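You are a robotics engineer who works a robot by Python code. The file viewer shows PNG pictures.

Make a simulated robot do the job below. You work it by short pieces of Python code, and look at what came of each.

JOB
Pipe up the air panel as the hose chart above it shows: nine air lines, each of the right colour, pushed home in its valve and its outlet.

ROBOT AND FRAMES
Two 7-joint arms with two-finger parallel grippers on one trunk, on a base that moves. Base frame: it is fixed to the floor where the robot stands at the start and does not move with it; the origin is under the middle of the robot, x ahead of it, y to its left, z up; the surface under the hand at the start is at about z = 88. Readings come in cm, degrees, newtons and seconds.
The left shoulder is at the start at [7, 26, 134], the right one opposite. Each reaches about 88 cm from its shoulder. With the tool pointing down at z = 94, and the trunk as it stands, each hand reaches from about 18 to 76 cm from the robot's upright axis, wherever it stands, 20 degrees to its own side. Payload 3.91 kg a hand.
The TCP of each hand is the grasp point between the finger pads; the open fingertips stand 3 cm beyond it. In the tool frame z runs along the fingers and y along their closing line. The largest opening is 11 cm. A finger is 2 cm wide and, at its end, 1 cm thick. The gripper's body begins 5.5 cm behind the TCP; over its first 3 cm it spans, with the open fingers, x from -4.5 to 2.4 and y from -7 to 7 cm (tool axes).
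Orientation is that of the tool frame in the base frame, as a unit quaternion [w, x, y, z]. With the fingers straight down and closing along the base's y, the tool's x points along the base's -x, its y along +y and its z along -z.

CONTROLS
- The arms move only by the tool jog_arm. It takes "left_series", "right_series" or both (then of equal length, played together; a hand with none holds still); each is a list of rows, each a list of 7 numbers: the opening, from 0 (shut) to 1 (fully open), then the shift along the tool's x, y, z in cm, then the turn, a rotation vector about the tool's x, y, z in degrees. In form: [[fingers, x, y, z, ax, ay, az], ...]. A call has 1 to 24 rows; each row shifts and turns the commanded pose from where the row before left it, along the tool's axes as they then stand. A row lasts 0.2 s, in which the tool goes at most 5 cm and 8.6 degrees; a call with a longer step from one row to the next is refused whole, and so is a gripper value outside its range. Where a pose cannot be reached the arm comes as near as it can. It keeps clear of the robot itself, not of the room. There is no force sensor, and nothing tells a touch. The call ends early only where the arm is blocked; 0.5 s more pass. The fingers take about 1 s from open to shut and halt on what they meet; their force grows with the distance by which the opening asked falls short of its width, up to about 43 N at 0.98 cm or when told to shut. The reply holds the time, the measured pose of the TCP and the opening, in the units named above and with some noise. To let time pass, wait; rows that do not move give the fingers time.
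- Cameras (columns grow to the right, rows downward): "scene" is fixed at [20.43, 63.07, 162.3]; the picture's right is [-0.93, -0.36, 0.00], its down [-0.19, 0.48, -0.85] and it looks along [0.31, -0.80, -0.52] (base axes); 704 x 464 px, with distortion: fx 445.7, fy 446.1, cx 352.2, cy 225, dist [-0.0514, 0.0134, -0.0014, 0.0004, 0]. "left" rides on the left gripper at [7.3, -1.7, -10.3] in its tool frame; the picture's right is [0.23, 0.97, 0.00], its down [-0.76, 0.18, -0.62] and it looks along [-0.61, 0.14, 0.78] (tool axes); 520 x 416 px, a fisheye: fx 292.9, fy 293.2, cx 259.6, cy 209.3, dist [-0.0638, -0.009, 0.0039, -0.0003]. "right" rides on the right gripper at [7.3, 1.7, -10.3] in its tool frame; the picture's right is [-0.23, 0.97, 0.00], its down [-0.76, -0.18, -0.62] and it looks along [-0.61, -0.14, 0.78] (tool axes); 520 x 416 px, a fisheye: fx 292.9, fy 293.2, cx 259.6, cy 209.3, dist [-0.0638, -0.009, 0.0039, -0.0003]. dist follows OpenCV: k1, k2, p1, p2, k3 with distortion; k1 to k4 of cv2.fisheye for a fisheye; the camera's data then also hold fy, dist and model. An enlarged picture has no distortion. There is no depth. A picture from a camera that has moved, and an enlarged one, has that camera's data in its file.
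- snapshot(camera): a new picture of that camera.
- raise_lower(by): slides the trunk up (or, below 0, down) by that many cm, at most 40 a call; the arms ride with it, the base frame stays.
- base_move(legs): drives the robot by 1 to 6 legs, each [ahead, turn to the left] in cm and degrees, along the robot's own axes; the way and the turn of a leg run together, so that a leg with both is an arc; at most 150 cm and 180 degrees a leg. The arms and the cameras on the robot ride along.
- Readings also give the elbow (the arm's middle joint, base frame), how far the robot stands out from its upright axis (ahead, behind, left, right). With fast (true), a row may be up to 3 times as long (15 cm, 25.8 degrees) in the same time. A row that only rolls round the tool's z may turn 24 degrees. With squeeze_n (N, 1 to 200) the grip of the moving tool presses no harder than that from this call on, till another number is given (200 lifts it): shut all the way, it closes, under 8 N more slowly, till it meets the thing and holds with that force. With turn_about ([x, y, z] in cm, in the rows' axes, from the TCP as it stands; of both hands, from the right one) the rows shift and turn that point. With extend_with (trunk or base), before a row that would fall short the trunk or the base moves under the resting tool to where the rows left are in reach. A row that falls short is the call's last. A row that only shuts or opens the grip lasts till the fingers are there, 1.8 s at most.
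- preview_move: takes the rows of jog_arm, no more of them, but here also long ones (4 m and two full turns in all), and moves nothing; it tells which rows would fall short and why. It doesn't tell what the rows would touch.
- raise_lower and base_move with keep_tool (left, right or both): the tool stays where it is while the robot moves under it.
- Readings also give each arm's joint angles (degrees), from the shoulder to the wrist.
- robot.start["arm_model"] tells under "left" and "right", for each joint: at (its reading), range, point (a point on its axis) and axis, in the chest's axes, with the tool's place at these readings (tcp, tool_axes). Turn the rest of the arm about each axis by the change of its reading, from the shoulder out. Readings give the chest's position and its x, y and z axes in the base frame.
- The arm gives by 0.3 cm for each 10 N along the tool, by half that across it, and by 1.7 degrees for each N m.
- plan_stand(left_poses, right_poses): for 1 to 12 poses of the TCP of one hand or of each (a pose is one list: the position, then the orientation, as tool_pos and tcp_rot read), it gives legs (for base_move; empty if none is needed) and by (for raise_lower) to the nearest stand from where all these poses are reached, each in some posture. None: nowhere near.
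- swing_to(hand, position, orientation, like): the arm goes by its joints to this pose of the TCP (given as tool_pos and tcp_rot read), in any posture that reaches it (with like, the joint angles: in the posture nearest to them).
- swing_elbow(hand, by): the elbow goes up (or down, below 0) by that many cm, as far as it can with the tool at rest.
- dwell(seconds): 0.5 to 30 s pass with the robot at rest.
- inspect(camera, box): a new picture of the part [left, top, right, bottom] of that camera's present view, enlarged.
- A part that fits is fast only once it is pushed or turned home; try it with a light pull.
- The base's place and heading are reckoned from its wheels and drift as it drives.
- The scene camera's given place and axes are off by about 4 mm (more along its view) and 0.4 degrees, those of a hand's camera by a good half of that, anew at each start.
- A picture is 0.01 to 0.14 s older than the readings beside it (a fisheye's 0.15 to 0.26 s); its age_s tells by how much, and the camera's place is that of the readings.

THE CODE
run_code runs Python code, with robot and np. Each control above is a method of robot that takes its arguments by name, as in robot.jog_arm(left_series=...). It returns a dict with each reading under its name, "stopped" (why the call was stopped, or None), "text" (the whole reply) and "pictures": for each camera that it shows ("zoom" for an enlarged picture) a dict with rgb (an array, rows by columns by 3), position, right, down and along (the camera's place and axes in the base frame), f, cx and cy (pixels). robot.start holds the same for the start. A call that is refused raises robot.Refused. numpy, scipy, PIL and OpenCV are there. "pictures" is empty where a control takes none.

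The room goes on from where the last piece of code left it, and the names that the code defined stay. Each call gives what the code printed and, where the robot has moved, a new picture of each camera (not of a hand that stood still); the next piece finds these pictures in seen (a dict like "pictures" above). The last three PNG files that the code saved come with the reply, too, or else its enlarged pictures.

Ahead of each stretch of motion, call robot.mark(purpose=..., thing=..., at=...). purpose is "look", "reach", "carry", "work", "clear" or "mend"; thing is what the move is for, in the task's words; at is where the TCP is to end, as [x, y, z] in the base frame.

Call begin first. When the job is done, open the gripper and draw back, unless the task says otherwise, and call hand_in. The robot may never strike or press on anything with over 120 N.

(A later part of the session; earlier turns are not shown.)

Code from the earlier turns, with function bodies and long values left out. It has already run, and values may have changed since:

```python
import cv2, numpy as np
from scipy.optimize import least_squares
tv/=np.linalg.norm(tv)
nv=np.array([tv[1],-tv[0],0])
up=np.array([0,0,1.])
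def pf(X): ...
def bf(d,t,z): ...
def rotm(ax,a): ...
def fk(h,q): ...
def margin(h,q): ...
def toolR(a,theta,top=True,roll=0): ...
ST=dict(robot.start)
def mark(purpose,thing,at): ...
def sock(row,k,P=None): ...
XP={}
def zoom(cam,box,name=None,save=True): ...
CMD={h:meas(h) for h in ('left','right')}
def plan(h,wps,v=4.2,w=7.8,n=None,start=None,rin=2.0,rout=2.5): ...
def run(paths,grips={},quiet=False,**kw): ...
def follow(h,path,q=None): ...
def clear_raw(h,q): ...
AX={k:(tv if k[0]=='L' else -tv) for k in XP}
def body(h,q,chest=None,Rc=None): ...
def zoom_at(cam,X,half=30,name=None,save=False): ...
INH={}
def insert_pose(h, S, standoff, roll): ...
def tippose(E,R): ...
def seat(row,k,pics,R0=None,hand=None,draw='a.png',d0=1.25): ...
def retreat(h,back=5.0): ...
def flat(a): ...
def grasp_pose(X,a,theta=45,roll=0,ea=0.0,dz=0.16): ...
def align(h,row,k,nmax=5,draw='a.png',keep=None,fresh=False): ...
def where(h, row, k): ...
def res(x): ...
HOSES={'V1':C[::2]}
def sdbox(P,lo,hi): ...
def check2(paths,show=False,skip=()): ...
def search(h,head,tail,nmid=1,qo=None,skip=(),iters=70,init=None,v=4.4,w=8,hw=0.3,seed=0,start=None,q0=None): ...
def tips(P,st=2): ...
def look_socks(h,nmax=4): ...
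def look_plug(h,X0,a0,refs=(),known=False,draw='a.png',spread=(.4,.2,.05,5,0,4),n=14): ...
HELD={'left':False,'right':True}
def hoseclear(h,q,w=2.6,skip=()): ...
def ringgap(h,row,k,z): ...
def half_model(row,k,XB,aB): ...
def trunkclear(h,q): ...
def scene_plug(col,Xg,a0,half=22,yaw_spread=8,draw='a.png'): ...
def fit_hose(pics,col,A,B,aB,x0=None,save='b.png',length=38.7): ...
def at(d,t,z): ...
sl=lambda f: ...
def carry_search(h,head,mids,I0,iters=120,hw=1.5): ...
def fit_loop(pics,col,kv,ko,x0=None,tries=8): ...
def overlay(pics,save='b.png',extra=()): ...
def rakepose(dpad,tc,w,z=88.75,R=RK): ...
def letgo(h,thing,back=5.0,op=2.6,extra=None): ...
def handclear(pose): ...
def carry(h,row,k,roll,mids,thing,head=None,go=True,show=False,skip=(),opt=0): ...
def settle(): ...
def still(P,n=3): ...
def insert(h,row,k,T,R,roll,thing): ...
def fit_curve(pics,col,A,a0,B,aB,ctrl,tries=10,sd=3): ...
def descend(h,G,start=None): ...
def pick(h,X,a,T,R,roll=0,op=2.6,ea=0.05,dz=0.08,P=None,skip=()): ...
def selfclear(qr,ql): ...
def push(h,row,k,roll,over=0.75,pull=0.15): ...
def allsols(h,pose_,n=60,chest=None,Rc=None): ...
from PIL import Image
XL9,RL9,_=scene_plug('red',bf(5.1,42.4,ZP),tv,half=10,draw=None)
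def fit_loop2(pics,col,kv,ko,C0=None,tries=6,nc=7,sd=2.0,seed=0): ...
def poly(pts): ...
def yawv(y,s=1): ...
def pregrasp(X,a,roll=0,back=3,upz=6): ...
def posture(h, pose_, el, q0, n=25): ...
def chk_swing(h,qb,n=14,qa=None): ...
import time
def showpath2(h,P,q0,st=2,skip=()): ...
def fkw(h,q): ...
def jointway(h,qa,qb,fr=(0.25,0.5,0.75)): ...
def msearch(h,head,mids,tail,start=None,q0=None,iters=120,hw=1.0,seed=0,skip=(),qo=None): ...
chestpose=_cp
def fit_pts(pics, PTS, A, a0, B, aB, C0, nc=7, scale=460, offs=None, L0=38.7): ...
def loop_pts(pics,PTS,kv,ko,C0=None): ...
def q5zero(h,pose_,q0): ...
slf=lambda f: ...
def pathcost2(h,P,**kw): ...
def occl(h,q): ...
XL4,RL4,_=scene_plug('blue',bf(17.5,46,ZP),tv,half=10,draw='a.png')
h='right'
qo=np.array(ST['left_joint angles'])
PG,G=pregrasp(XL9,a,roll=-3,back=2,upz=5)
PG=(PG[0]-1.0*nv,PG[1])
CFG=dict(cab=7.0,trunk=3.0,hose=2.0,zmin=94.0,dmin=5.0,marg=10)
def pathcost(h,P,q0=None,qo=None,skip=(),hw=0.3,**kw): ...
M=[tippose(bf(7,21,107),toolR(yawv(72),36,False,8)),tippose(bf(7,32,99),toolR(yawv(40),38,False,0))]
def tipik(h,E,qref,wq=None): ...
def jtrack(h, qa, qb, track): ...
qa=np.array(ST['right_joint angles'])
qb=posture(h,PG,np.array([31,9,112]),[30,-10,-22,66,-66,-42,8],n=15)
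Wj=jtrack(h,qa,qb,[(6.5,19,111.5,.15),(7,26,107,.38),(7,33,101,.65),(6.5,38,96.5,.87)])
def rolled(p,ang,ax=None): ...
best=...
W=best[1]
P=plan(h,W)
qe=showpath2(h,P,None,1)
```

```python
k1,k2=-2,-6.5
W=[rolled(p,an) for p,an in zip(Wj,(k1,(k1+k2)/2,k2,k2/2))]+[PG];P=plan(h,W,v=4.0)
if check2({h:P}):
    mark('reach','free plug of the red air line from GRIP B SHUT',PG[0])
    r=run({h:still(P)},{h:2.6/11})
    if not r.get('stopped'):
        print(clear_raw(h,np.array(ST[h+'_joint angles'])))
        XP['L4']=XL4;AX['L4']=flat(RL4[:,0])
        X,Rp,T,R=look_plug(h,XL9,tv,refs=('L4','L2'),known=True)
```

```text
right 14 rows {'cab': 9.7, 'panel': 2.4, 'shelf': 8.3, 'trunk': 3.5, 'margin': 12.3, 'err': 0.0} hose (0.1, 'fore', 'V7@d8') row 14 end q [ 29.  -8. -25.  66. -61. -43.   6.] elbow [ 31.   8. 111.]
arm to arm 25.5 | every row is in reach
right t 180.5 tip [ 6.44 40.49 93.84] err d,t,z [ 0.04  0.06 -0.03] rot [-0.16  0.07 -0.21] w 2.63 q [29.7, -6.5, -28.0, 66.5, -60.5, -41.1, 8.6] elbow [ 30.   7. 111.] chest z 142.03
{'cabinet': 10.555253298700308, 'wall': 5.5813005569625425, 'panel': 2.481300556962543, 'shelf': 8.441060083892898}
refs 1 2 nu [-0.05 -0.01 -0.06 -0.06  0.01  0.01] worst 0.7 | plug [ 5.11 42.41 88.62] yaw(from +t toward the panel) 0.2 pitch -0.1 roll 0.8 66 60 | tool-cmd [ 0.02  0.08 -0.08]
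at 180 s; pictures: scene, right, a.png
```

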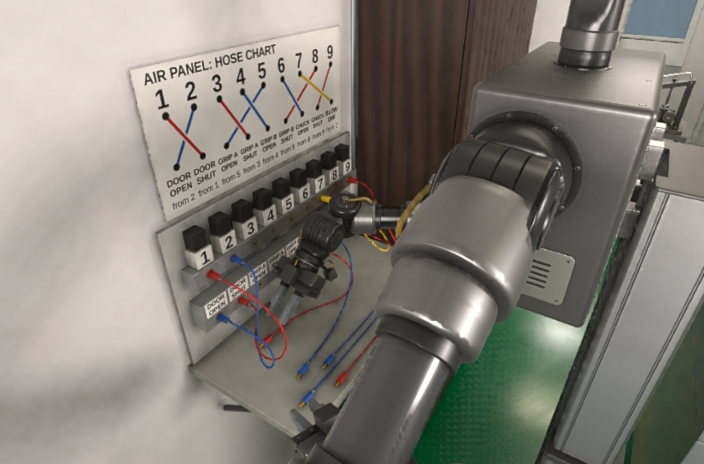

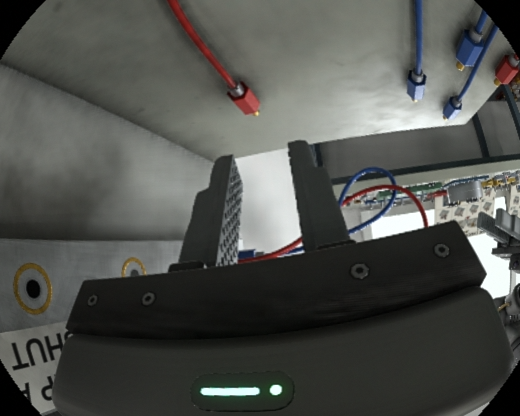

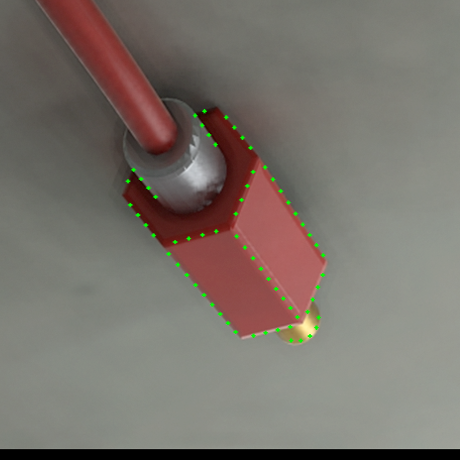

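```python
print(handclear(grasp_pose(X,yawv(10),roll=-4)))
ok=pick(h,X,yawv(10),T,R,roll=-4,op=2.6,skip=('O6',));print(ok)
if ok:
    for roll_ in (-5,0,3,6,10):
        q=q5zero(h,insert_pose(h,sock('V',8),1.0,roll_),[10,0,0,125,0,-90,0]);print(roll_,q.round(0),pf(body(h,q)[5][1]).round(0),round(trunkclear(h,q),1),round(clear_raw(h,q)['cabinet'],1),hoseclear(h,q,skip=('O6',)))
```

```text
1.15
right 5 rows {'cab': 10.8, 'panel': 1.5, 'shelf': 3.3, 'trunk': 4.8, 'margin': 14.2, 'err': 0.0} hose (0.3, 'fore', 'V7@d8') row 1 end q [ 30.  -9. -32.  53. -46. -34.  -3.] elbow [ 30.   9. 111.]
arm to arm 25.4 | every row is in reach
right t 182.5 tip [ 5.04 42.44 88.82] err d,t,z [-0.03  0.05 -0.1 ] rot [0.13 0.17 0.17] w 1.32 q [30.3, -8.8, -32.4, 53.9, -46.1, -34.2, -2.5] elbow [ 31.   9. 111.] chest z 142.03
in hand: centre from fingertip (along,side,up) [ 0.11 -0.02 -0.12] rot(roll,pitch,yaw) [ 2.98 -0.29 -2.47] 48 44
True
-5 [ 18.  21. -30. 127.   0. -96.  29.] [ 38. -11. 109.] 14.5 3.2 (3.4, 'plug', 'V9')
0 [ 13.  12. -19. 127.   0. -93.  19.] [ 40.  -6. 106.] 11.0 6.6 (3.4, 'plug', 'V9')
3 [ 11.   6. -12. 127.  -0. -92.  12.] [ 42.  -2. 106.] 7.9 9.1 (3.4, 'plug', 'V9')
6 [  9.  -2.  -5. 127.   0. -92.   4.] [ 42.   3. 105.] 4.5 10.1 (3.4, 'plug', 'V9')
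10 [  9. -12.   4. 127.  -0. -92.  -8.] [ 43.   9. 106.] 0.6 9.6 (3.4, 'plug', 'V9')
at 183 s; pictures: scene, right, a.png
```

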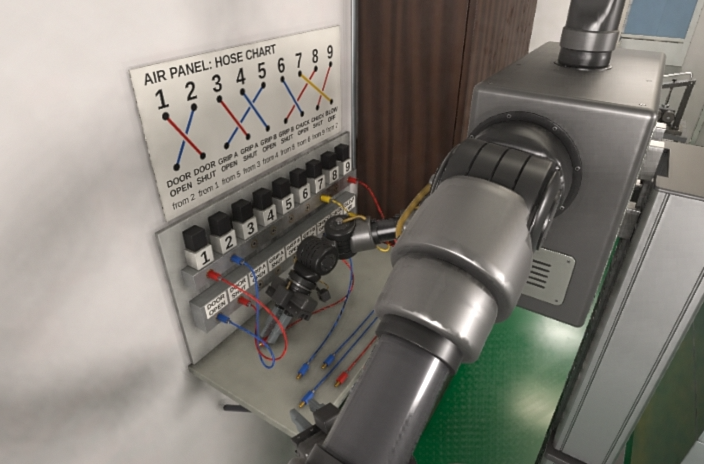

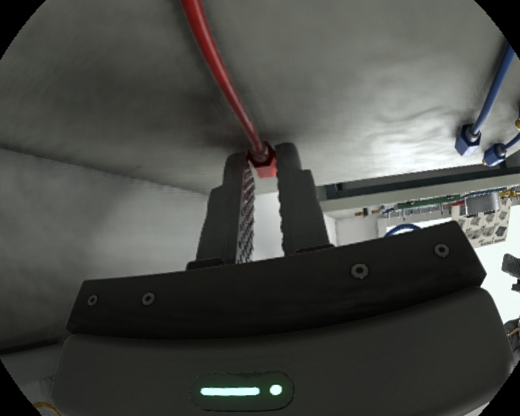

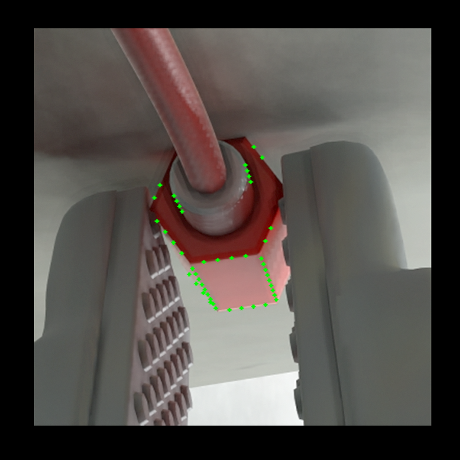

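```python
def blend_scan(h,head,Wj,tail,ks,skip=(),extra=(),v=4.2,start=None,q0=None,top=4):
    o='left' if h=='right' else 'right';qo=np.array(ST[o+'_joint angles']);out=[];n=len(Wj)
    for k1 in ks:
        for k2 in ks:
            an=np.interp(np.linspace(0,1,n),[0,1],[k1,k2]);W=list(head)+[rolled(p,a_) for p,a_ in zip(Wj,an)]+list(tail)
            P=plan(h,W,v=v,start=start)+list(extra);F=follow(h,P,q0);el=np.array([pf(body(h,q)[5][1]) for q,e in F]);q5=np.array([q[4] for q,e in F])
            c=pathcost(h,P,q0=q0,hw=1,qo=qo,skip=skip)+0.02*((el[:,1]-3)**2).sum()*(h=='right')+0.002*q5[-1]**2
            out.append((c,k1,k2,el[:,1].min().round(0),el[:,1].max().round(0),q5[-1].round(0),W))
    out.sort(key=lambda x:x[0]);print([tuple(round(float(v),1) for v in o_[:6]) for o_ in out[:top]]);return out[0][-1]
roll=5;I0=insert_pose(h,sock('V',8),2.5,roll);Iin=insert_pose(h,sock('V',8),-1.8,roll)
T0,R0=CMD[h];E0=T0+3*R0[:,2]
Hd=tippose(E0+3*up-1.5*flat(R0[:,2])-1.0*nv,rotm(up,np.radians(-3))@R0)
qa=follow(h,plan(h,[Hd]))[-1][0];qb=q5zero(h,I0,[10,0,0,125,0,-90,0])
Wj=jtrack(h,qa,qb,[(7.5,35,98,.22),(7.5,27,106,.5),(7,19,112,.75),(6.3,12,114.2,.93),(5.6,7.3,112.8,1.0)])
Wc=blend_scan(h,[Hd],Wj,[I0],(-9,-6,-3,0,3),skip=('O6',),extra=[Iin])
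Pc=plan(h,Wc);showpath2(h,Pc+[Iin],None,1,skip=('O6',));print(check2({h:Pc+[Iin]},skip=('O6',)))
```

```text
[(6.1, 0.0, -3.0, 0.0, 8.0, -13.0), (6.1, -3.0, 0.0, -2.0, 8.0, -0.0), (8.4, 3.0, -9.0, -4.0, 8.0, -3.0), (8.9, -6.0, 3.0, -4.0, 8.0, 12.0)]
0 tip [ 6. 42. 90.] [ 28.  -8. -32.  60. -48. -37.   1.] el [ 32.   8. 110.] cab 11.6 pan 2.3 sh 4.6 tr 4.3 m 15 e 0.00 (1.4, 'fore', 'V7@d10')
1 tip [ 7. 40. 93.] [ 24.  -5. -30.  74. -49. -44.   7.] el [ 34.   6. 109.] cab 10.9 pan 3.9 sh 7.2 tr 3.6 m 18 e 0.00 (1.3, 'fore', 'V7@d10')
2 tip [ 7. 37. 96.] [ 19.  -2. -30.  88. -47. -51.  10.] el [ 37.   4. 107.] cab 10.7 pan 5.7 sh 9.8 tr 3.7 m 21 e 0.00 (3.3, 'fore', 'V7@d11')
3 tip [ 7. 34. 99.] [ 15.   0. -30.  99. -43. -57.  13.] el [ 39.   3. 106.] cab 11.0 pan 7.1 sh 12.2 tr 4.4 m 23 e 0.00 (6.0, 'fore', 'V7@d11')
4 tip [  7.  32. 101.] [ 12.   2. -29. 107. -39. -62.  15.] el [ 41.   2. 106.] cab 11.6 pan 8.3 sh 14.6 tr 5.2 m 25 e 0.00 (6.9, 'stalk', 'V7@d12')
5 tip [  7.  29. 104.] [ 11.   3. -28. 114. -35. -67.  17.] el [ 42.   1. 105.] cab 12.0 pan 9.2 sh 15.2 tr 5.9 m 26 e 0.00 (6.7, 'hand', 'V7@d9')
6 tip [  7.  26. 107.] [ 10.   4. -28. 121. -30. -72.  18.] el [ 43.   0. 105.] cab 12.1 pan 10.0 sh 15.5 tr 5.7 m 23 e 0.00 (5.7, 'hand', 'V7@d8')
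7 tip [  7.  23. 109.] [  9.   4. -25. 126. -28. -77.  21.] el [ 43.   0. 105.] cab 12.4 pan 10.6 sh 15.7 tr 5.5 m 18 e 0.00 (6.3, 'hand', 'V7@d8')
8 tip [  7.  19. 111.] [  7.  -0. -18. 130. -28. -82.  18.] el [ 44.   2. 105.] cab 14.1 pan 11.0 sh 16.4 tr 4.1 m 14 e 0.00 (4.6, 'finger', 'V7@d6')
9 tip [  7.  16. 113.] [  6.  -3. -13. 133. -24. -86.  15.] el [ 45.   4. 105.] cab 13.2 pan 11.2 sh 16.7 tr 3.2 m 11 e 0.00 (3.0, 'finger', 'V7@d6')
10 tip [  6.  12. 114.] [  7.  -4.  -8. 135. -20. -90.  14.] el [ 44.   4. 105.] cab 12.0 pan 11.2 sh 16.5 tr 3.4 m 9 e 0.00 (3.1, 'plug', 'V7')
11 tip [  6.   8. 113.] [  8.  -3.  -5. 134. -18. -92.  15.] el [ 44.   4. 105.] cab 10.2 pan 10.5 sh 16.1 tr 4.1 m 10 e 0.00 (3.5, 'finger', 'V7@d5')
12 tip [  5.   7. 111.] [  7.  -4.  -2. 132. -14. -93.  11.] el [ 44.   4. 105.] cab 9.6 pan 9.2 sh 16.1 tr 3.7 m 12 e 0.00 (3.9, 'finger', 'V7@d5')
13 tip [  5.   6. 110.] [  7.  -6.  -0. 130. -13. -93.   9.] el [ 44.   5. 105.] cab 9.6 pan 8.6 sh 16.2 tr 3.2 m 14 e 0.00 (3.1, 'plug', 'V9')
14 tip [  1.   6. 110.] [ 13.  -5.  -0. 122. -13. -91.  10.] el [ 40.   4. 106.] cab 9.4 pan 4.4 sh 14.6 tr 3.2 m 18 e 0.00 (4.0, 'finger', 'V9@d3')
right 15 rows {'cab': 9.4, 'panel': 2.3, 'shelf': 4.6, 'trunk': 3.2, 'margin': 9.1, 'err': 0.0} hose (1.3, 'fore', 'V7@d10') row 2 end q [ 13.  -5.  -0. 122. -13. -91.  10.] elbow [ 40.   4. 106.]
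arm to arm 25.2 | every row is in reach
True
at 183 s; pictures: scene
```

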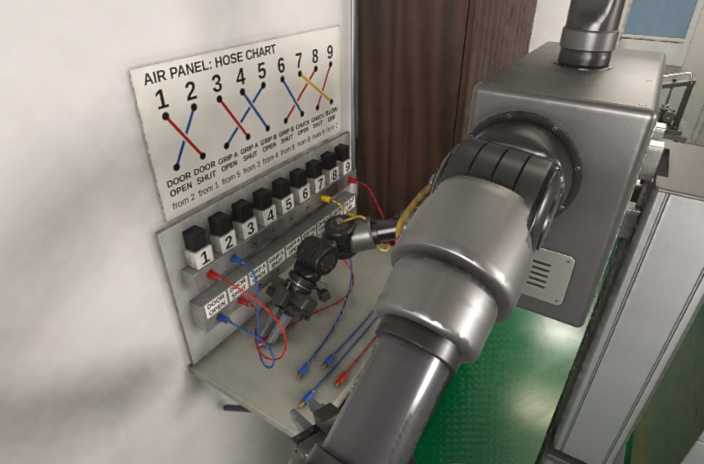

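```python
mark('carry','red air line from GRIP B SHUT to valve 8',I0[0]);r=run({h:still(Pc)})
if not r.get('stopped'):
    T,R,e=align(h,'V',8)
```

```text
right t 186.0 tip [  4.98   6.22 110.27] err d,t,z [-0.08 -0.01  0.09] rot [-0.13 -0.06 -0.09] w 1.32 q [7.9, 0.4, -7.3, 130.1, -1.5, -92.9, 7.2] elbow [ 43.   1. 105.] chest z 141.85
in hand: centre from fingertip (along,side,up) [ 0.14 -0.01 -0.12] rot(roll,pitch,yaw) [ 3.47 -0.55 -1.94] 47 42
['V6 0.90', 'V5 0.91', 'O5 0.91', 'target n=32 off(-0.05,+0.06)'] nu [0. 0. 0. 0. 0. 0.] worst 5.9
tip-socket (d,t,z) [2.45 0.05 0.04] axis err (t,z) deg [0.67 0.31]
at 187 s; pictures: scene, right, a.png
```

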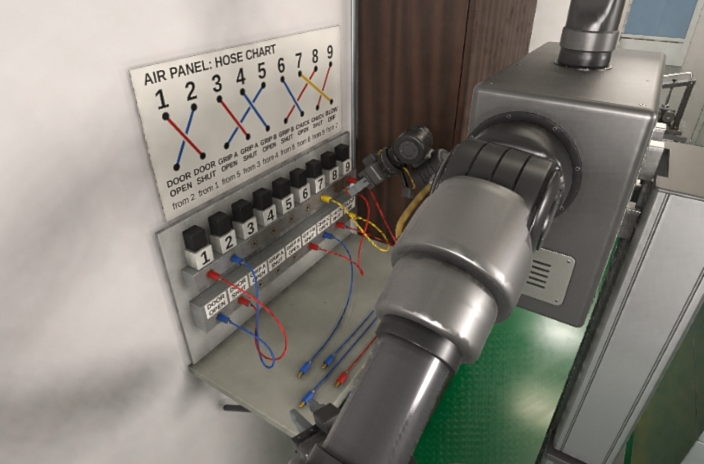

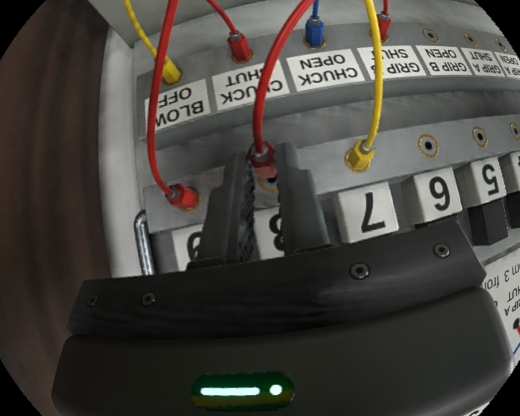

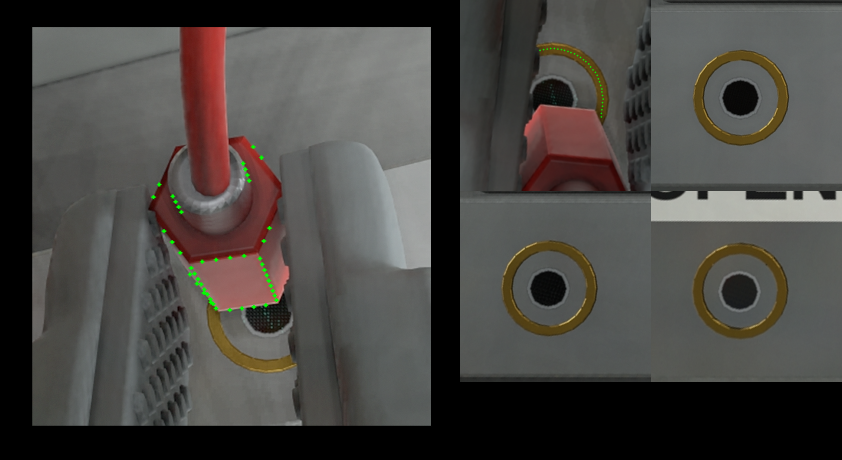

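```python
T,R,e=align(h,'V',8)
```

```text
in hand: centre from fingertip (along,side,up) [ 0.15 -0.01 -0.12] rot(roll,pitch,yaw) [ 3.48 -0.57 -1.94] 47 41
['V6 0.90', 'V5 0.91', 'O5 0.91', 'target n=32 off(+0.01,+0.02)'] nu [ 0.07 -0.07  0.04 -0.04  0.02  0.02] worst 0.5
tip-socket (d,t,z) [ 2.36 -0.01  0.08] axis err (t,z) deg [0.7  0.32]
at 187 s; pictures: a.png
```

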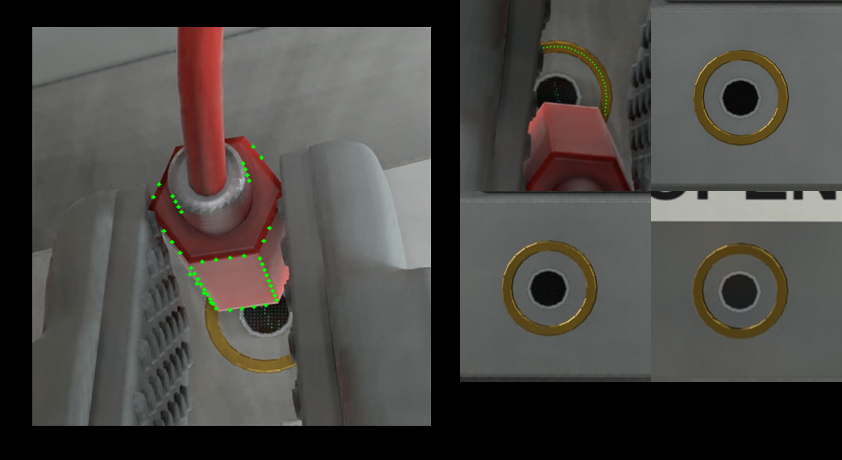

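```python
ok=insert(h,'V',8,T,R,roll,'red air line into valve 8');print(ok)
```

```text
right t 188.6 tip [  2.21   6.34 110.14] err d,t,z [0.01 0.08 0.02] rot [-0.15 -0.09 -0.23] w 1.32 q [11.4, -0.4, -6.6, 125.0, -1.1, -91.7, 6.9] elbow [ 41.   2. 105.] chest z 141.92
  tip-socket if no slip [-0.34 -0.01 -0.04] from 3 sockets
right t 191.0 tip [  1.45   6.29 110.1 ] err d,t,z [-0.15  0.04 -0.07] rot [-0.14 -0.26 -0.2 ] w 1.32 q [12.2, -0.5, -6.5, 123.8, -1.1, -91.1, 6.7] elbow [ 40.   2. 106.] chest z 141.99
  tip-socket if no slip [-1.19 -0.01 -0.07] from 2 sockets
  slip along -0.01 47 43 gap 0.07 gap by ring (0.31, 35)
True
at 191 s; pictures: scene, right, a.png
```

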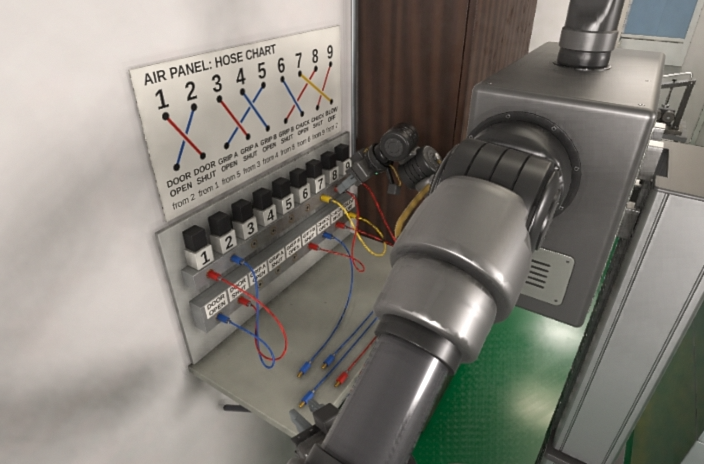

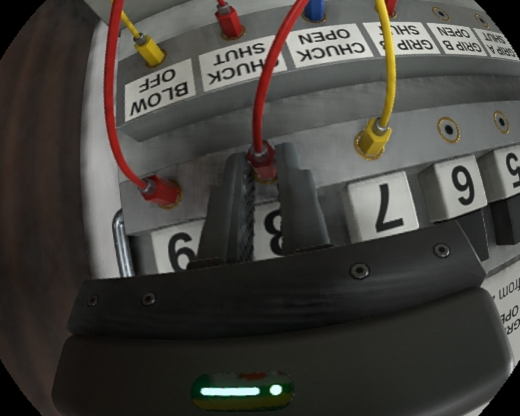

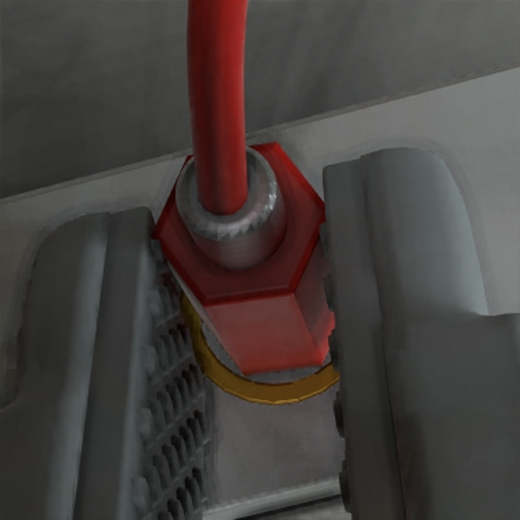

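```python
T1,R1,e,z=where(h,'V',8);print(ringgap(h,'V',8,z))
zs=zoom_at('scene',sock('V',8)-nv*1.5,12)
x,ri=INH[h];seat('V',8,[zs],R0=R1@ri,hand=(T1,R1,ST[h+'_width']+0.14),draw='a.png')
for row_,k_ in (('V',7),('O',7),('O',6),('O',8)): seat(row_,k_,[zoom_at('scene',sock(row_,k_)-nv*1.5,12)],draw=None)
Image.fromarray(zs['rgb']).save('b.png')
```

```text
tip-socket if no slip [-1.19 -0.01 -0.07] from 2 sockets
(0.31, 35)
V 8 gap of hex to face 0.048 off [ 0.01 -0.01] 23 17 0.02
V 7 gap of hex to face 0.005 off [-0. -0.] 75 59 0.02
O 7 gap of hex to face -0.014 off [-0.01  0.01] 77 61 0.02
O 6 gap of hex to face -0.002 off [-0.02  0.02] 78 65 0.02
O 8 gap of hex to face 0.007 off [-0.02  0.01] 80 69 0.01
at 191 s; pictures: a.png, b.png
```

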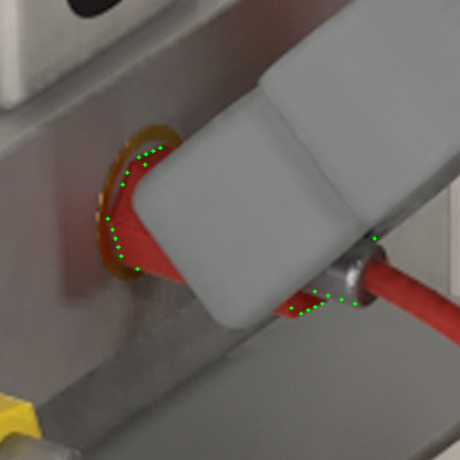

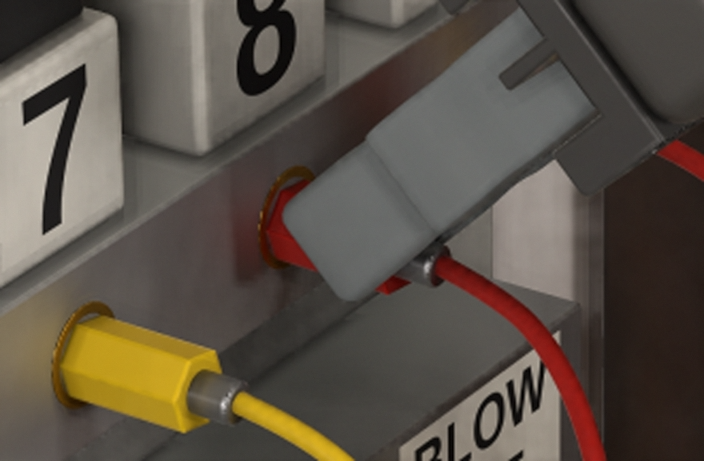

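```python
HELD[h]=False;HOSES.pop('O6')
XL4n,RL4n,_=scene_plug('blue',XL4,tv,half=10,draw=None)
ps=zoom('scene',[290,170,410,320],None,False)
pl2=zoom('left',[5,30,155,180],None,False);prr=zoom('right',[80,0,440,230],None,False);pics=[ps,pl2,prr];overlay(pics)
Image.fromarray(np.hstack([cv2.resize(p['rgb'],(int(p['rgb'].shape[1]*920/p['rgb'].shape[0]),920)) for p in pics[:2]])).save('a.png')
```

```text
blob [17.18 44.01 88.66] fit [17.16 44.05 88.62] yaw(from +t toward the panel) -2.8 pitch -0.8 roll 0.4 85 76
at 191 s; pictures: b.png
```

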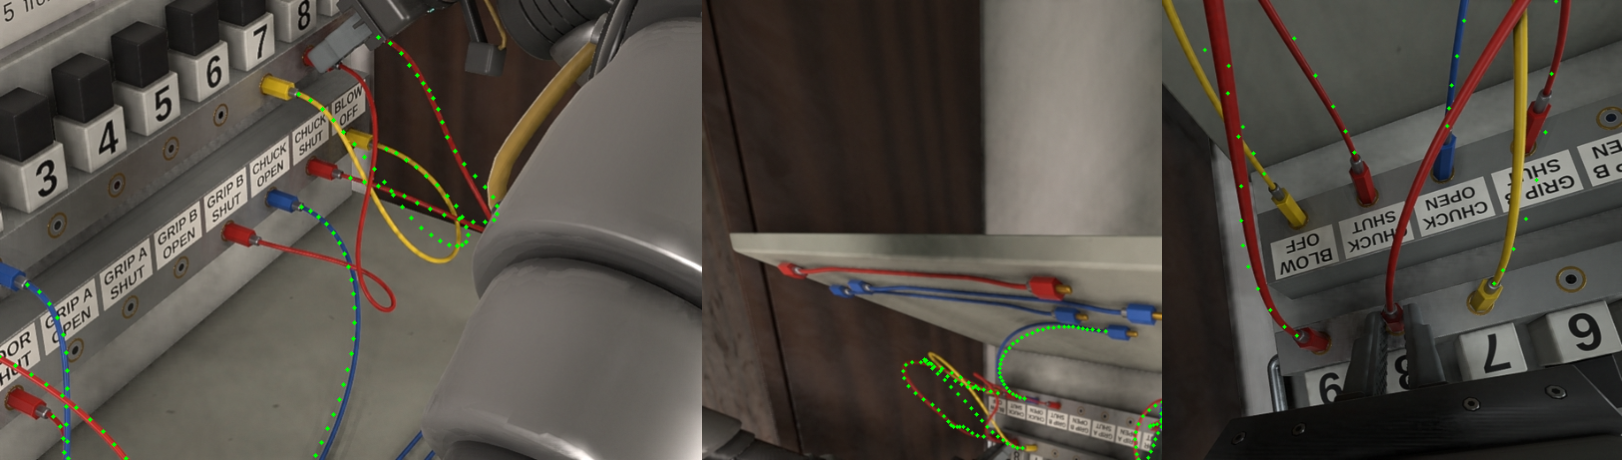

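```python
pl2=zoom_at('left',bf(12,12,102),48);pics=[ps,pl2,prr];overlay(pics)
```

```text
at 191 s; pictures: b.png
```

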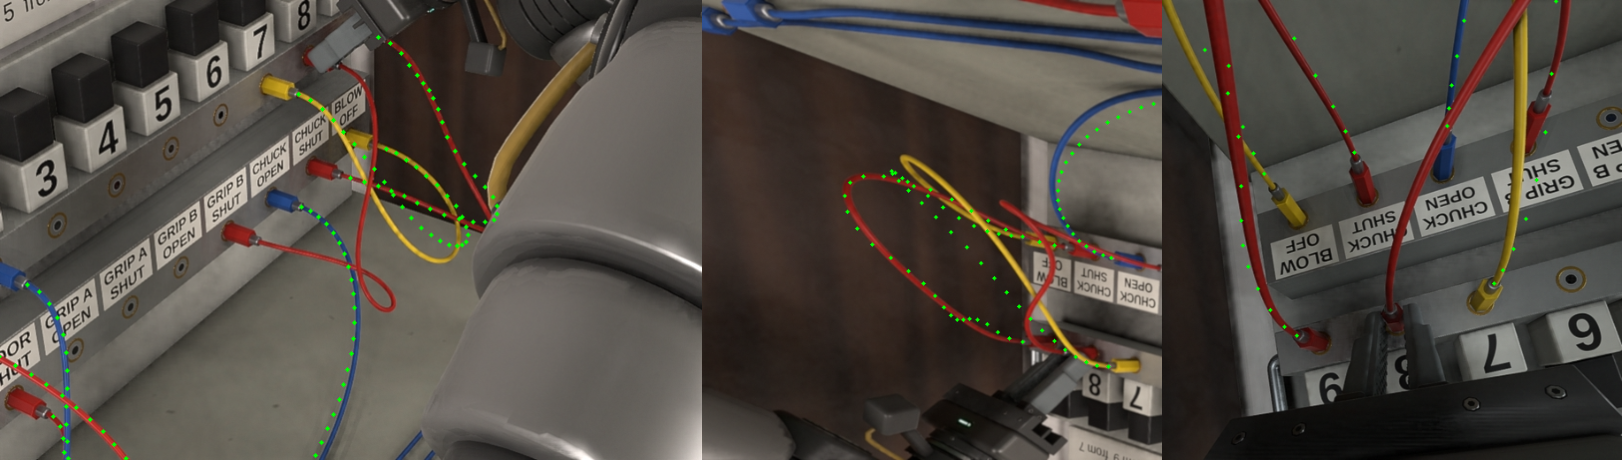

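```python
HOSES['V8']=loop_pts(pics,[[(358,78),(370,105),(375,140),(372,190),(360,235),(360,280),(372,303),(390,308),(394,295),(375,275),(330,260),(285,247)],[(1040,345),(1027,325),(1040,292),(1052,265),(1043,240),(1020,218),(1002,203),(1060,235),(1100,253),(1140,263)],[(1391,280),(1405,210),(1440,135),(1485,60),(1520,5),(1558,55),(1563,10)]],8,6,poly([(3.2,6.2,110),(8,8,109.5),(11,13,106.5),(12,18,102),(14,20,98),(16,18,97),(12,18,98),(3.2,18.6,99)]))
HOSES['V7']=loop_pts(pics,[[(315,105),(340,135),(365,185),(395,228),(425,256),(447,260),(460,243),(452,205),(425,172),(390,150)],[(1085,356),(1050,320),(1010,260),(965,205),(925,168),(905,158),(912,178),(950,207),(1000,233)],[(1505,265),(1517,190),(1520,100),(1521,30),(1260,170),(1215,95),(1175,15)]],7,9,HOSES['V7'])
XL4=XL4n;RL4=RL4n;XP['L4']=XL4;AX['L4']=flat(RL4[:,0])
HOSES['O7']=fit_pts(pics,[[(315,215),(340,243),(354,285),(358,330),(350,385),(330,450)],[(1160,92),(1110,100),(1070,128),(1054,170),(1057,205),(1080,238)],[(1452,100),(1458,50),(1464,5)]],sock('O',7)-3.2*nv,-nv,XL4-2*AX['L4'],AX['L4'],HOSES['O7'])
overlay(pics)
for yaw in (0,6,12):
    G=grasp_pose(XL4,yawv(yaw));q=posture(h,G,np.array([36,5,108]),[25,1,-40,76,-61,-34,17],n=8);print(yaw,q.round(0),pf(body(h,q)[5][1]).round(0),hoseclear(h,q,skip=('O7',)))
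for roll_ in (10,14,18,22):
    q=q5zero(h,insert_pose(h,sock('V',6),1.0,roll_),[10,0,0,125,0,-90,0]);print(roll_,q.round(0),pf(body(h,q)[5][1]).round(0),round(trunkclear(h,q),1),round(clear_raw(h,q)['cabinet'],1),hoseclear(h,q,skip=('O7',)))
```

```text
1.59 [[3, 6, 110], [7, 7, 108], [9, 10, 106], [11, 13, 104], [12, 16, 102], [13, 19, 100], [15, 18, 97], [14, 16, 97], [10, 16, 98], [7, 18, 99]]
0.36 [[3, 12, 110], [7, 13, 108], [9, 13, 105], [11, 13, 102], [13, 12, 99], [15, 9, 96], [15, 6, 95], [13, 2, 95], [10, 1, 97], [7, 0, 99]]
0.12 [[3, 12, 99], [7, 13, 98], [10, 15, 96], [12, 17, 94], [13, 20, 92], [15, 23, 90], [16, 27, 89], [16, 31, 89], [17, 35, 88], [17, 38, 89]]
0 [ 23.  -5. -41.  70. -57. -36.   9.] [ 35.   7. 108.] (1.4, 'fore', 'V8@d13')
6 [ 21.  -3. -45.  75. -50. -37.  14.] [ 36.   5. 108.] (2.7, 'fore', 'V8@d13')
12 [ 21.  -1. -51.  79. -42. -38.  19.] [ 36.   4. 107.] (4.3, 'fore', 'V8@d13')
10 [ 23.  12. -41. 122.   0. -93.  46.] [ 35.  -5. 108.] 10.8 3.0 (3.3, 'finger', 'V7@d5')
14 [ 18.   8. -34. 123.  -0. -90.  40.] [ 37.  -2. 107.] 8.5 6.3 (3.3, 'finger', 'V7@d4')
18 [ 14.   2. -26. 123.  -0. -88.  33.] [ 40.   1. 106.] 5.4 10.8 (3.2, 'finger', 'V7@d4')
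22 [  9.  -7. -17. 123.  -0. -86.  21.] [ 43.   7. 105.] 1.8 16.6 (3.0, 'finger', 'V7@d4')
at 191 s; pictures: b.png
```

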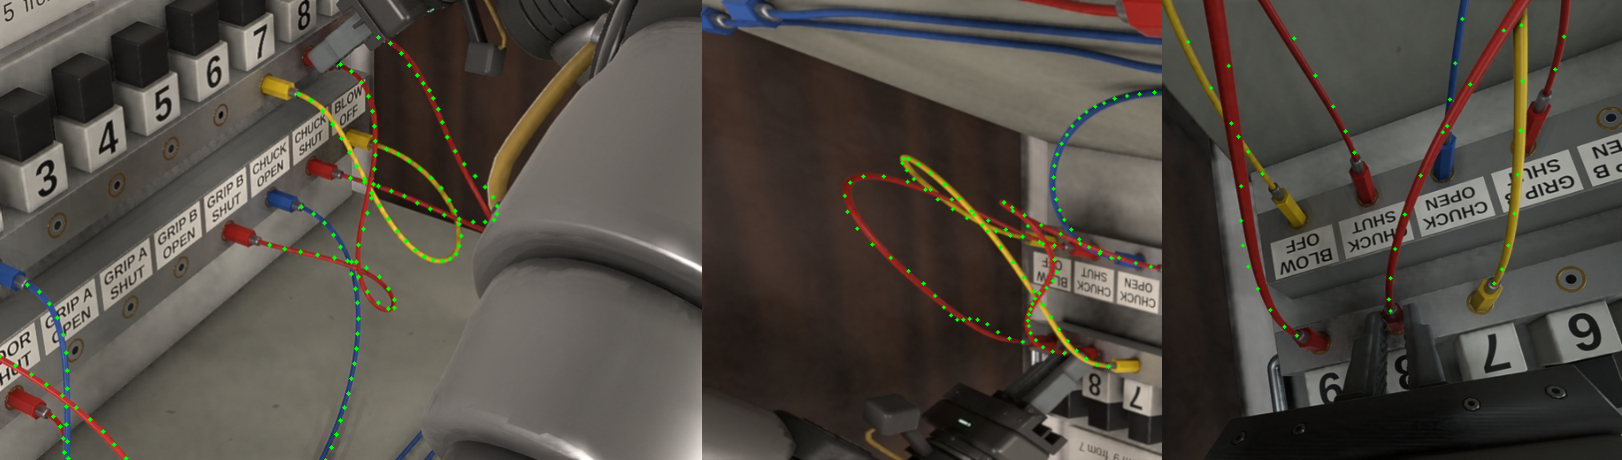

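```python
a=yawv(4);PG,G=pregrasp(XL4,a,back=2,upz=5)
Rt=retreat(h,4.5);qa=follow(h,plan(h,[Rt]))[-1][0]
qb=posture(h,PG,np.array([36,5,108]),[21,-3,-43,80,-60,-37,20],n=10);print(qb.round(0))
Wj=jtrack(h,qa,qb,[(5.5,12,114.2,.04),(7.5,21,111,.25),(11,30,105,.52),(15,37.5,98.5,.8)])
W=blend_scan(h,[Rt],Wj,[PG],(-9,-6,-3,0,3,6))
P=plan(h,W,rin=1.5);qe=showpath2(h,P,None,1);showpath2(h,descend(h,G,PG),qe,2,skip=('O7',));print(check2({h:P}))
```

```text
[ 21.  -3. -37.  84. -65. -43.  23.]
[(13.9, 0.0, -6.0, -2.0, 6.0, -67.0), (14.3, 3.0, -9.0, -3.0, 5.0, -64.0), (16.4, -9.0, 0.0, -4.0, 4.0, -64.0), (16.9, -6.0, -3.0, -5.0, 3.0, -61.0)]
0 tip [  3.   6. 112.] [ 12.  -0.  -7. 128.  -1. -95.   7.] el [ 41.   2. 106.] cab 9.9 pan 6.9 sh 14.7 tr 5.0 m 16 e 0.00 (0.8, 'finger', 'V8@d4')
1 tip [  5.   9. 114.] [ 12.  -1.  -9. 133.  -2. -98.   7.] el [ 41.   3. 106.] cab 11.2 pan 9.5 sh 14.8 tr 4.4 m 11 e 0.00 (3.0, 'finger', 'V8@d4')
2 tip [  6.  13. 114.] [ 10.  -2. -14. 133.  -5. -95.   8.] el [ 42.   3. 105.] cab 13.2 pan 10.1 sh 15.1 tr 4.1 m 11 e 0.00 (3.4, 'finger', 'V7@d5')
3 tip [  6.  16. 113.] [  9.  -1. -19. 132. -10. -91.  10.] el [ 43.   3. 105.] cab 13.5 pan 10.6 sh 15.5 tr 4.2 m 12 e 0.00 (2.8, 'finger', 'V7@d5')
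4 tip [  7.  20. 111.] [  9.   2. -25. 130. -15. -87.  14.] el [ 43.   1. 105.] cab 12.8 pan 11.0 sh 15.6 tr 4.5 m 14 e 0.00 (4.8, 'finger', 'V7@d6')
5 tip [  8.  23. 109.] [ 10.   5. -30. 127. -19. -83.  17.] el [ 42.  -0. 105.] cab 11.6 pan 11.6 sh 15.4 tr 5.2 m 17 e 0.00 (7.7, 'finger', 'V7@d7')
6 tip [  9.  26. 107.] [ 12.   8. -37. 124. -20. -79.  18.] el [ 41.  -2. 106.] cab 10.1 pan 12.1 sh 15.1 tr 6.0 m 20 e 0.00 (8.7, 'hand', 'V7@d8')
7 tip [ 11.  29. 105.] [ 11.   7. -39. 121. -23. -74.  16.] el [ 42.  -2. 105.] cab 10.5 pan 12.7 sh 15.2 tr 5.6 m 23 e 0.00 (8.9, 'hand', 'V8@d12')
8 tip [ 12.  32. 103.] [ 10.   5. -38. 117. -29. -70.  14.] el [ 42.  -0. 105.] cab 11.8 pan 13.1 sh 15.5 tr 5.0 m 27 e 0.00 (8.6, 'hand', 'V8@d13')
9 tip [ 13.  34. 101.] [ 10.   4. -37. 113. -37. -65.  13.] el [ 42.   1. 105.] cab 12.3 pan 13.4 sh 14.8 tr 5.0 m 27 e 0.00 (8.1, 'cam', 'V8@d15')
10 tip [14. 37. 99.] [ 11.   2. -37. 108. -45. -60.  14.] el [ 42.   2. 105.] cab 12.4 pan 13.6 sh 13.1 tr 5.1 m 25 e 0.00 (7.0, 'cam', 'V8@d15')
11 tip [16. 39. 97.] [ 13.  -0. -35. 101. -54. -56.  17.] el [ 40.   3. 106.] cab 12.3 pan 13.4 sh 11.4 tr 3.9 m 23 e 0.00 (6.6, 'stalk', 'V8@d14')
12 tip [16. 40. 95.] [ 16.  -3. -34.  93. -62. -51.  20.] el [ 38.   5. 107.] cab 12.1 pan 12.9 sh 9.8 tr 3.0 m 20 e 0.00 (5.8, 'finger', 'O7@d17')
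13 tip [17. 42. 94.] [ 19.  -4. -33.  86. -66. -47.  20.] el [ 37.   6. 107.] cab 12.1 pan 12.6 sh 8.8 tr 2.6 m 18 e 0.00 (4.7, 'finger', 'O7@d17')
14 tip [17. 42. 94.] [ 20.  -5. -33.  84. -67. -45.  20.] el [ 37.   6. 107.] cab 12.1 pan 12.2 sh 8.3 tr 2.5 m 17 e 0.00 (4.1, 'fore', 'V8@d12')
0 tip [17. 42. 93.] [ 19.  -5. -34.  82. -65. -45.  18.] el [ 37.   6. 107.] cab 12.4 pan 12.4 sh 7.6 tr 2.4 m 18 e 0.00 (3.8, 'fore', 'V8@d12')
2 tip [17. 44. 90.] [ 19.  -6. -36.  75. -57. -42.  10.] el [ 37.   7. 107.] cab 13.2 pan 12.3 sh 4.6 tr 1.9 m 17 e 0.00 (2.6, 'fore', 'V8@d13')
4 tip [17. 44. 89.] [ 19.  -6. -37.  73. -54. -41.   7.] el [ 37.   7. 107.] cab 13.3 pan 12.3 sh 3.3 tr 1.8 m 17 e 0.00 (2.2, 'fore', 'V8@d13')
right 15 rows {'cab': 9.9, 'panel': 6.9, 'shelf': 8.3, 'trunk': 2.5, 'margin': 11.2, 'err': 0.0} hose (0.8, 'finger', 'V8@d4') row 1 end q [ 20.  -5. -33.  84. -67. -45.  20.] elbow [ 37.   6. 107.]
arm to arm 17.0 | every row is in reach
True
at 191 s; pictures: scene
```

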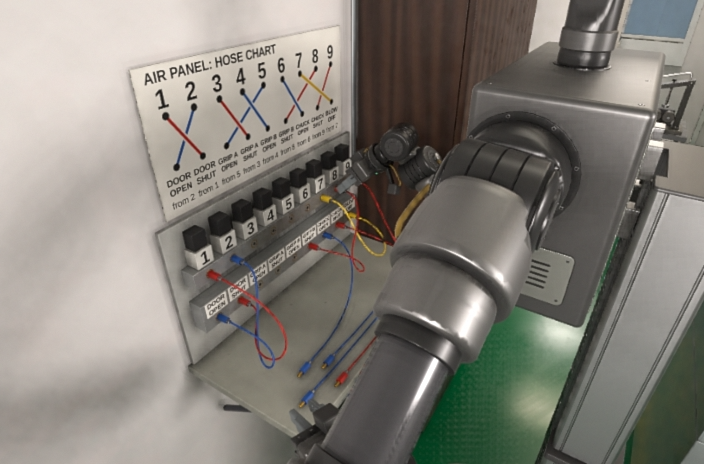

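```python
mark('reach','free plug of the blue air line from CHUCK OPEN',PG[0])
r=run({h:still([CMD[h]]+P)},{h:2.5/11})
if not r.get('stopped'):
    X,Rp,T,R=look_plug(h,XL4,AX['L4'],refs=('L2','L1','L3'),known=True)
    for row_,k_ in (('V',8),('V',9),('O',9)): seat(row_,k_,[zoom_at('scene',sock(row_,k_)-nv*1.5,12)],draw=None)
```

```text
right t 196.1 tip [17.16 42.08 93.73] err d,t,z [-0.15  0.02 -0.06] rot [-0.12 -0.06 -0.07] w 2.51 q [21.4, -2.9, -37.2, 84.1, -65.6, -42.9, 23.1] elbow [ 35.   5. 108.] chest z 141.95
refs 1 4 nu [-0.13 -0.14  0.04  0.    0.03  0.  ] worst 1.0 | plug [17.16 44.05 88.62] yaw(from +t toward the panel) -3.4 pitch -0.0 roll 1.1 77 62 | tool-cmd [-0.09 -0.09 -0.03]
V 8 gap of hex to face 0.03 off [ 0.01 -0.03] 76 69 0.02
V 9 gap of hex to face -0.01 off [-0.02  0.02] 75 69 0.01
O 9 gap of hex to face -0.129 off [-0.01  0.01] 41 31 0.02
at 196 s; pictures: scene, right, a.png
```

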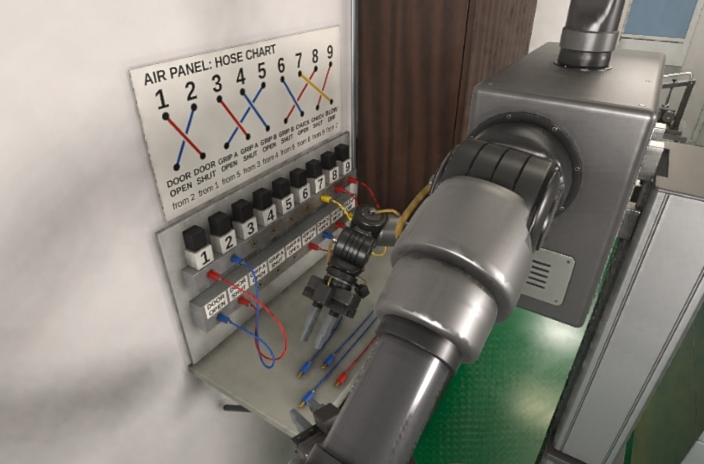

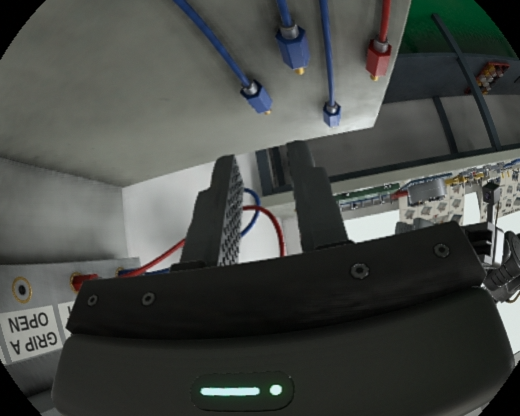

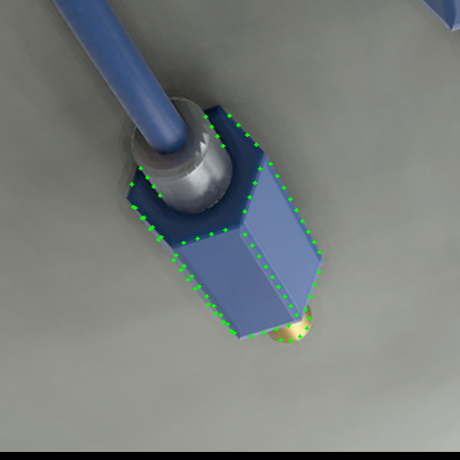

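```python
ok=pick(h,X,yawv(2),T,R,op=2.5,skip=('O7',));print(ok)
if ok:
    roll=18;I0=insert_pose(h,sock('V',6),2.5,roll);Iin=insert_pose(h,sock('V',6),-1.8,roll)
    T0,R0=CMD[h];E0=T0+3*R0[:,2]
    Hd=tippose(E0+3*up-1.5*flat(R0[:,2]),rotm(up,np.radians(-3))@R0)
    qa=follow(h,plan(h,[Hd]))[-1][0];qb=q5zero(h,I0,[10,0,0,125,0,-90,0])
    Wj=jtrack(h,qa,qb,[(15.5,37,97,.25),(12.5,30,103,.55),(8.5,23,108.5,.85)])
    Wc=blend_scan(h,[Hd],Wj,[I0],(-9,-6,-3,0,3),skip=('O7',),extra=[Iin])
    Pc=plan(h,Wc);showpath2(h,Pc+[Iin],None,1,skip=('O7',));print(check2({h:Pc+[Iin]},skip=('O7',)))
```

```text
right 5 rows {'cab': 10.9, 'panel': 12.1, 'shelf': 3.3, 'trunk': 2.6, 'margin': 17.9, 'err': 0.0} hose (1.9, 'fore', 'V8@d13') row 5 end q [ 22.  -5. -41.  71. -55. -38.  10.] elbow [ 36.   7. 108.]
arm to arm 16.6 | every row is in reach
right t 197.9 tip [17.19 44.13 88.67] err d,t,z [-0.04 -0.07 -0.07] rot [ 0.   -0.21  0.27] w 1.36 q [21.6, -4.8, -41.0, 71.5, -54.4, -37.3, 9.9] elbow [ 35.   6. 108.] chest z 141.98
in hand: centre from fingertip (along,side,up) [-0.21  0.    0.07] rot(roll,pitch,yaw) [-0.42  0.6  -1.62] 49 48
True
[(5.4, 0.0, 0.0, 1.0, 6.0, -19.0), (6.2, -3.0, 0.0, -1.0, 6.0, -6.0), (6.4, 3.0, 0.0, 2.0, 6.0, -32.0), (7.2, 3.0, -3.0, -3.0, 6.0, -10.0)]
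0 tip [17. 43. 90.] [ 21.  -4. -40.  77. -57. -40.  14.] el [ 36.   6. 108.] cab 11.6 pan 12.3 sh 4.7 tr 2.9 m 19 e 0.00 (2.7, 'fore', 'V8@d13')
1 tip [17. 41. 93.] [ 18.  -2. -38.  88. -57. -46.  20.] el [ 38.   4. 107.] cab 11.3 pan 12.9 sh 7.4 tr 3.5 m 21 e 0.00 (4.9, 'fore', 'V8@d12')
2 tip [16. 39. 95.] [ 14.   1. -37.  97. -54. -52.  23.] el [ 40.   3. 106.] cab 11.6 pan 13.5 sh 9.5 tr 4.3 m 24 e 0.00 (6.6, 'stalk', 'V8@d15')
3 tip [15. 37. 97.] [ 12.   2. -36. 104. -50. -58.  26.] el [ 41.   2. 105.] cab 12.1 pan 13.8 sh 11.2 tr 5.1 m 25 e 0.00 (7.5, 'stalk', 'V8@d15')
4 tip [15. 35. 99.] [ 10.   3. -35. 109. -46. -62.  28.] el [ 43.   1. 105.] cab 12.8 pan 14.0 sh 12.9 tr 5.3 m 26 e 0.00 (7.3, 'hand', 'V8@d13')
5 tip [ 14.  33. 100.] [  8.   3. -34. 114. -41. -67.  30.] el [ 43.   1. 105.] cab 13.5 pan 14.1 sh 14.4 tr 4.7 m 26 e 0.00 (6.7, 'hand', 'V8@d13')
6 tip [ 13.  31. 102.] [  7.   3. -33. 117. -37. -71.  32.] el [ 44.   1. 105.] cab 13.9 pan 14.0 sh 15.9 tr 4.3 m 26 e 0.00 (6.7, 'hand', 'V8@d13')
7 tip [ 12.  29. 104.] [  7.   3. -33. 120. -33. -75.  34.] el [ 44.   1. 105.] cab 13.9 pan 13.8 sh 16.3 tr 4.1 m 24 e 0.00 (6.9, 'hand', 'V8@d12')
8 tip [ 11.  27. 105.] [  7.   3. -31. 123. -29. -78.  37.] el [ 44.   1. 105.] cab 13.8 pan 13.4 sh 16.3 tr 4.1 m 21 e 0.00 (7.1, 'plug', 'V8')
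9 tip [ 10.  25. 107.] [  7.   2. -28. 125. -27. -81.  39.] el [ 44.   1. 105.] cab 14.1 pan 12.9 sh 16.3 tr 3.9 m 19 e 0.00 (7.0, 'plug', 'V8')
10 tip [  8.  23. 108.] [  8.   1. -26. 126. -25. -83.  42.] el [ 44.   2. 105.] cab 13.8 pan 11.8 sh 16.0 tr 4.0 m 18 e 0.00 (7.1, 'plug', 'V8')
11 tip [  7.  21. 109.] [  9.   1. -23. 126. -22. -85.  45.] el [ 43.   2. 105.] cab 13.1 pan 10.3 sh 15.4 tr 4.7 m 18 e 0.00 (6.0, 'finger', 'V7@d7')
12 tip [  5.  19. 110.] [ 11.   1. -22. 125. -20. -86.  47.] el [ 42.   2. 105.] cab 12.3 pan 9.0 sh 15.0 tr 5.2 m 19 e 0.00 (4.4, 'finger', 'V7@d5')
13 tip [  5.  19. 110.] [ 11.   1. -21. 125. -20. -87.  48.] el [ 41.   2. 105.] cab 12.0 pan 8.4 sh 14.9 tr 5.2 m 19 e 0.00 (3.8, 'finger', 'V7@d4')
14 tip [  0.  19. 110.] [ 15.  -2. -17. 117. -19. -84.  43.] el [ 39.   3. 106.] cab 11.3 pan 4.1 sh 14.1 tr 3.9 m 21 e 0.00 (3.7, 'finger', 'V7@d4')
right 15 rows {'cab': 11.3, 'panel': 4.1, 'shelf': 4.7, 'trunk': 2.9, 'margin': 18.0, 'err': 0.0} hose (2.7, 'fore', 'V8@d13') row 1 end q [ 15.  -2. -17. 117. -19. -84.  43.] elbow [ 39.   3. 106.]
arm to arm 17.1 | every row is in reach
True
at 198 s; pictures: scene, right, a.png
```

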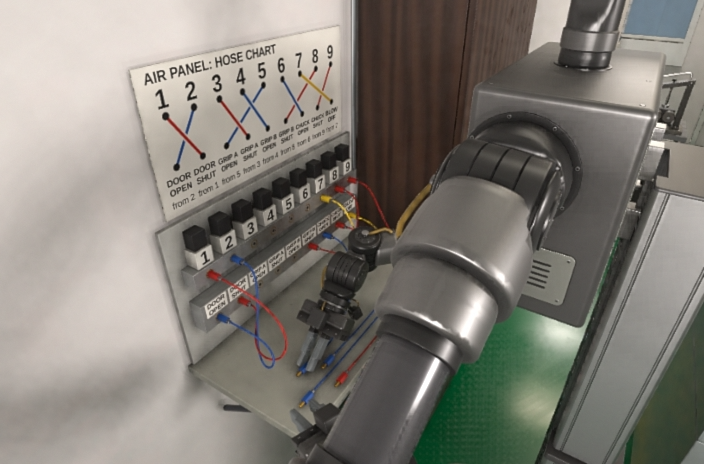

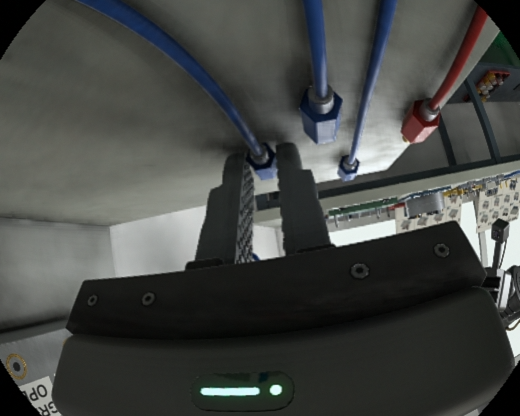

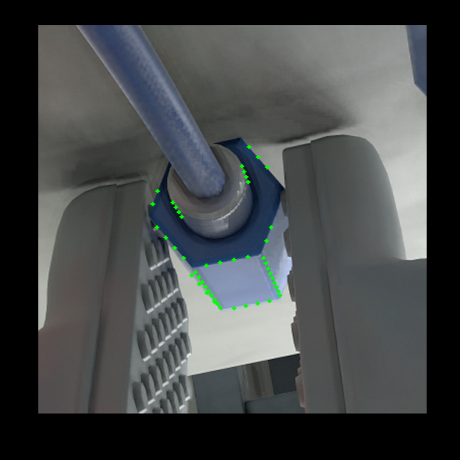

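```python
mark('carry','blue air line from CHUCK OPEN to valve 6',I0[0]);r=run({h:still(Pc)})
if not r.get('stopped'):
    time.sleep(3.2);T,R,e=align(h,'V',6)
```

```text
right t 201.7 tip [  4.67  18.58 109.76] err d,t,z [-0.05 -0.07 -0.22] rot [ 0.01 -0.23 -0.17] w 1.36 q [11.9, 2.5, -22.5, 124.8, -18.4, -86.4, 48.4] elbow [ 41.   1. 105.] chest z 141.97
in hand: centre from fingertip (along,side,up) [-0.16  0.    0.06] rot(roll,pitch,yaw) [ 0.41  0.32 -1.1 ] 45 44
['V5 0.91', 'V4 0.91', 'O5 0.91', 'V3 0.92', 'target n=29 off(+0.00,+0.00)'] nu [ 0.02  0.    0.08  0.03 -0.03  0.02] worst 0.2
tip-socket (d,t,z) [ 2.35 -0.04 -0.16] axis err (t,z) deg [0.49 0.69]
at 202 s; pictures: scene, right, a.png
```

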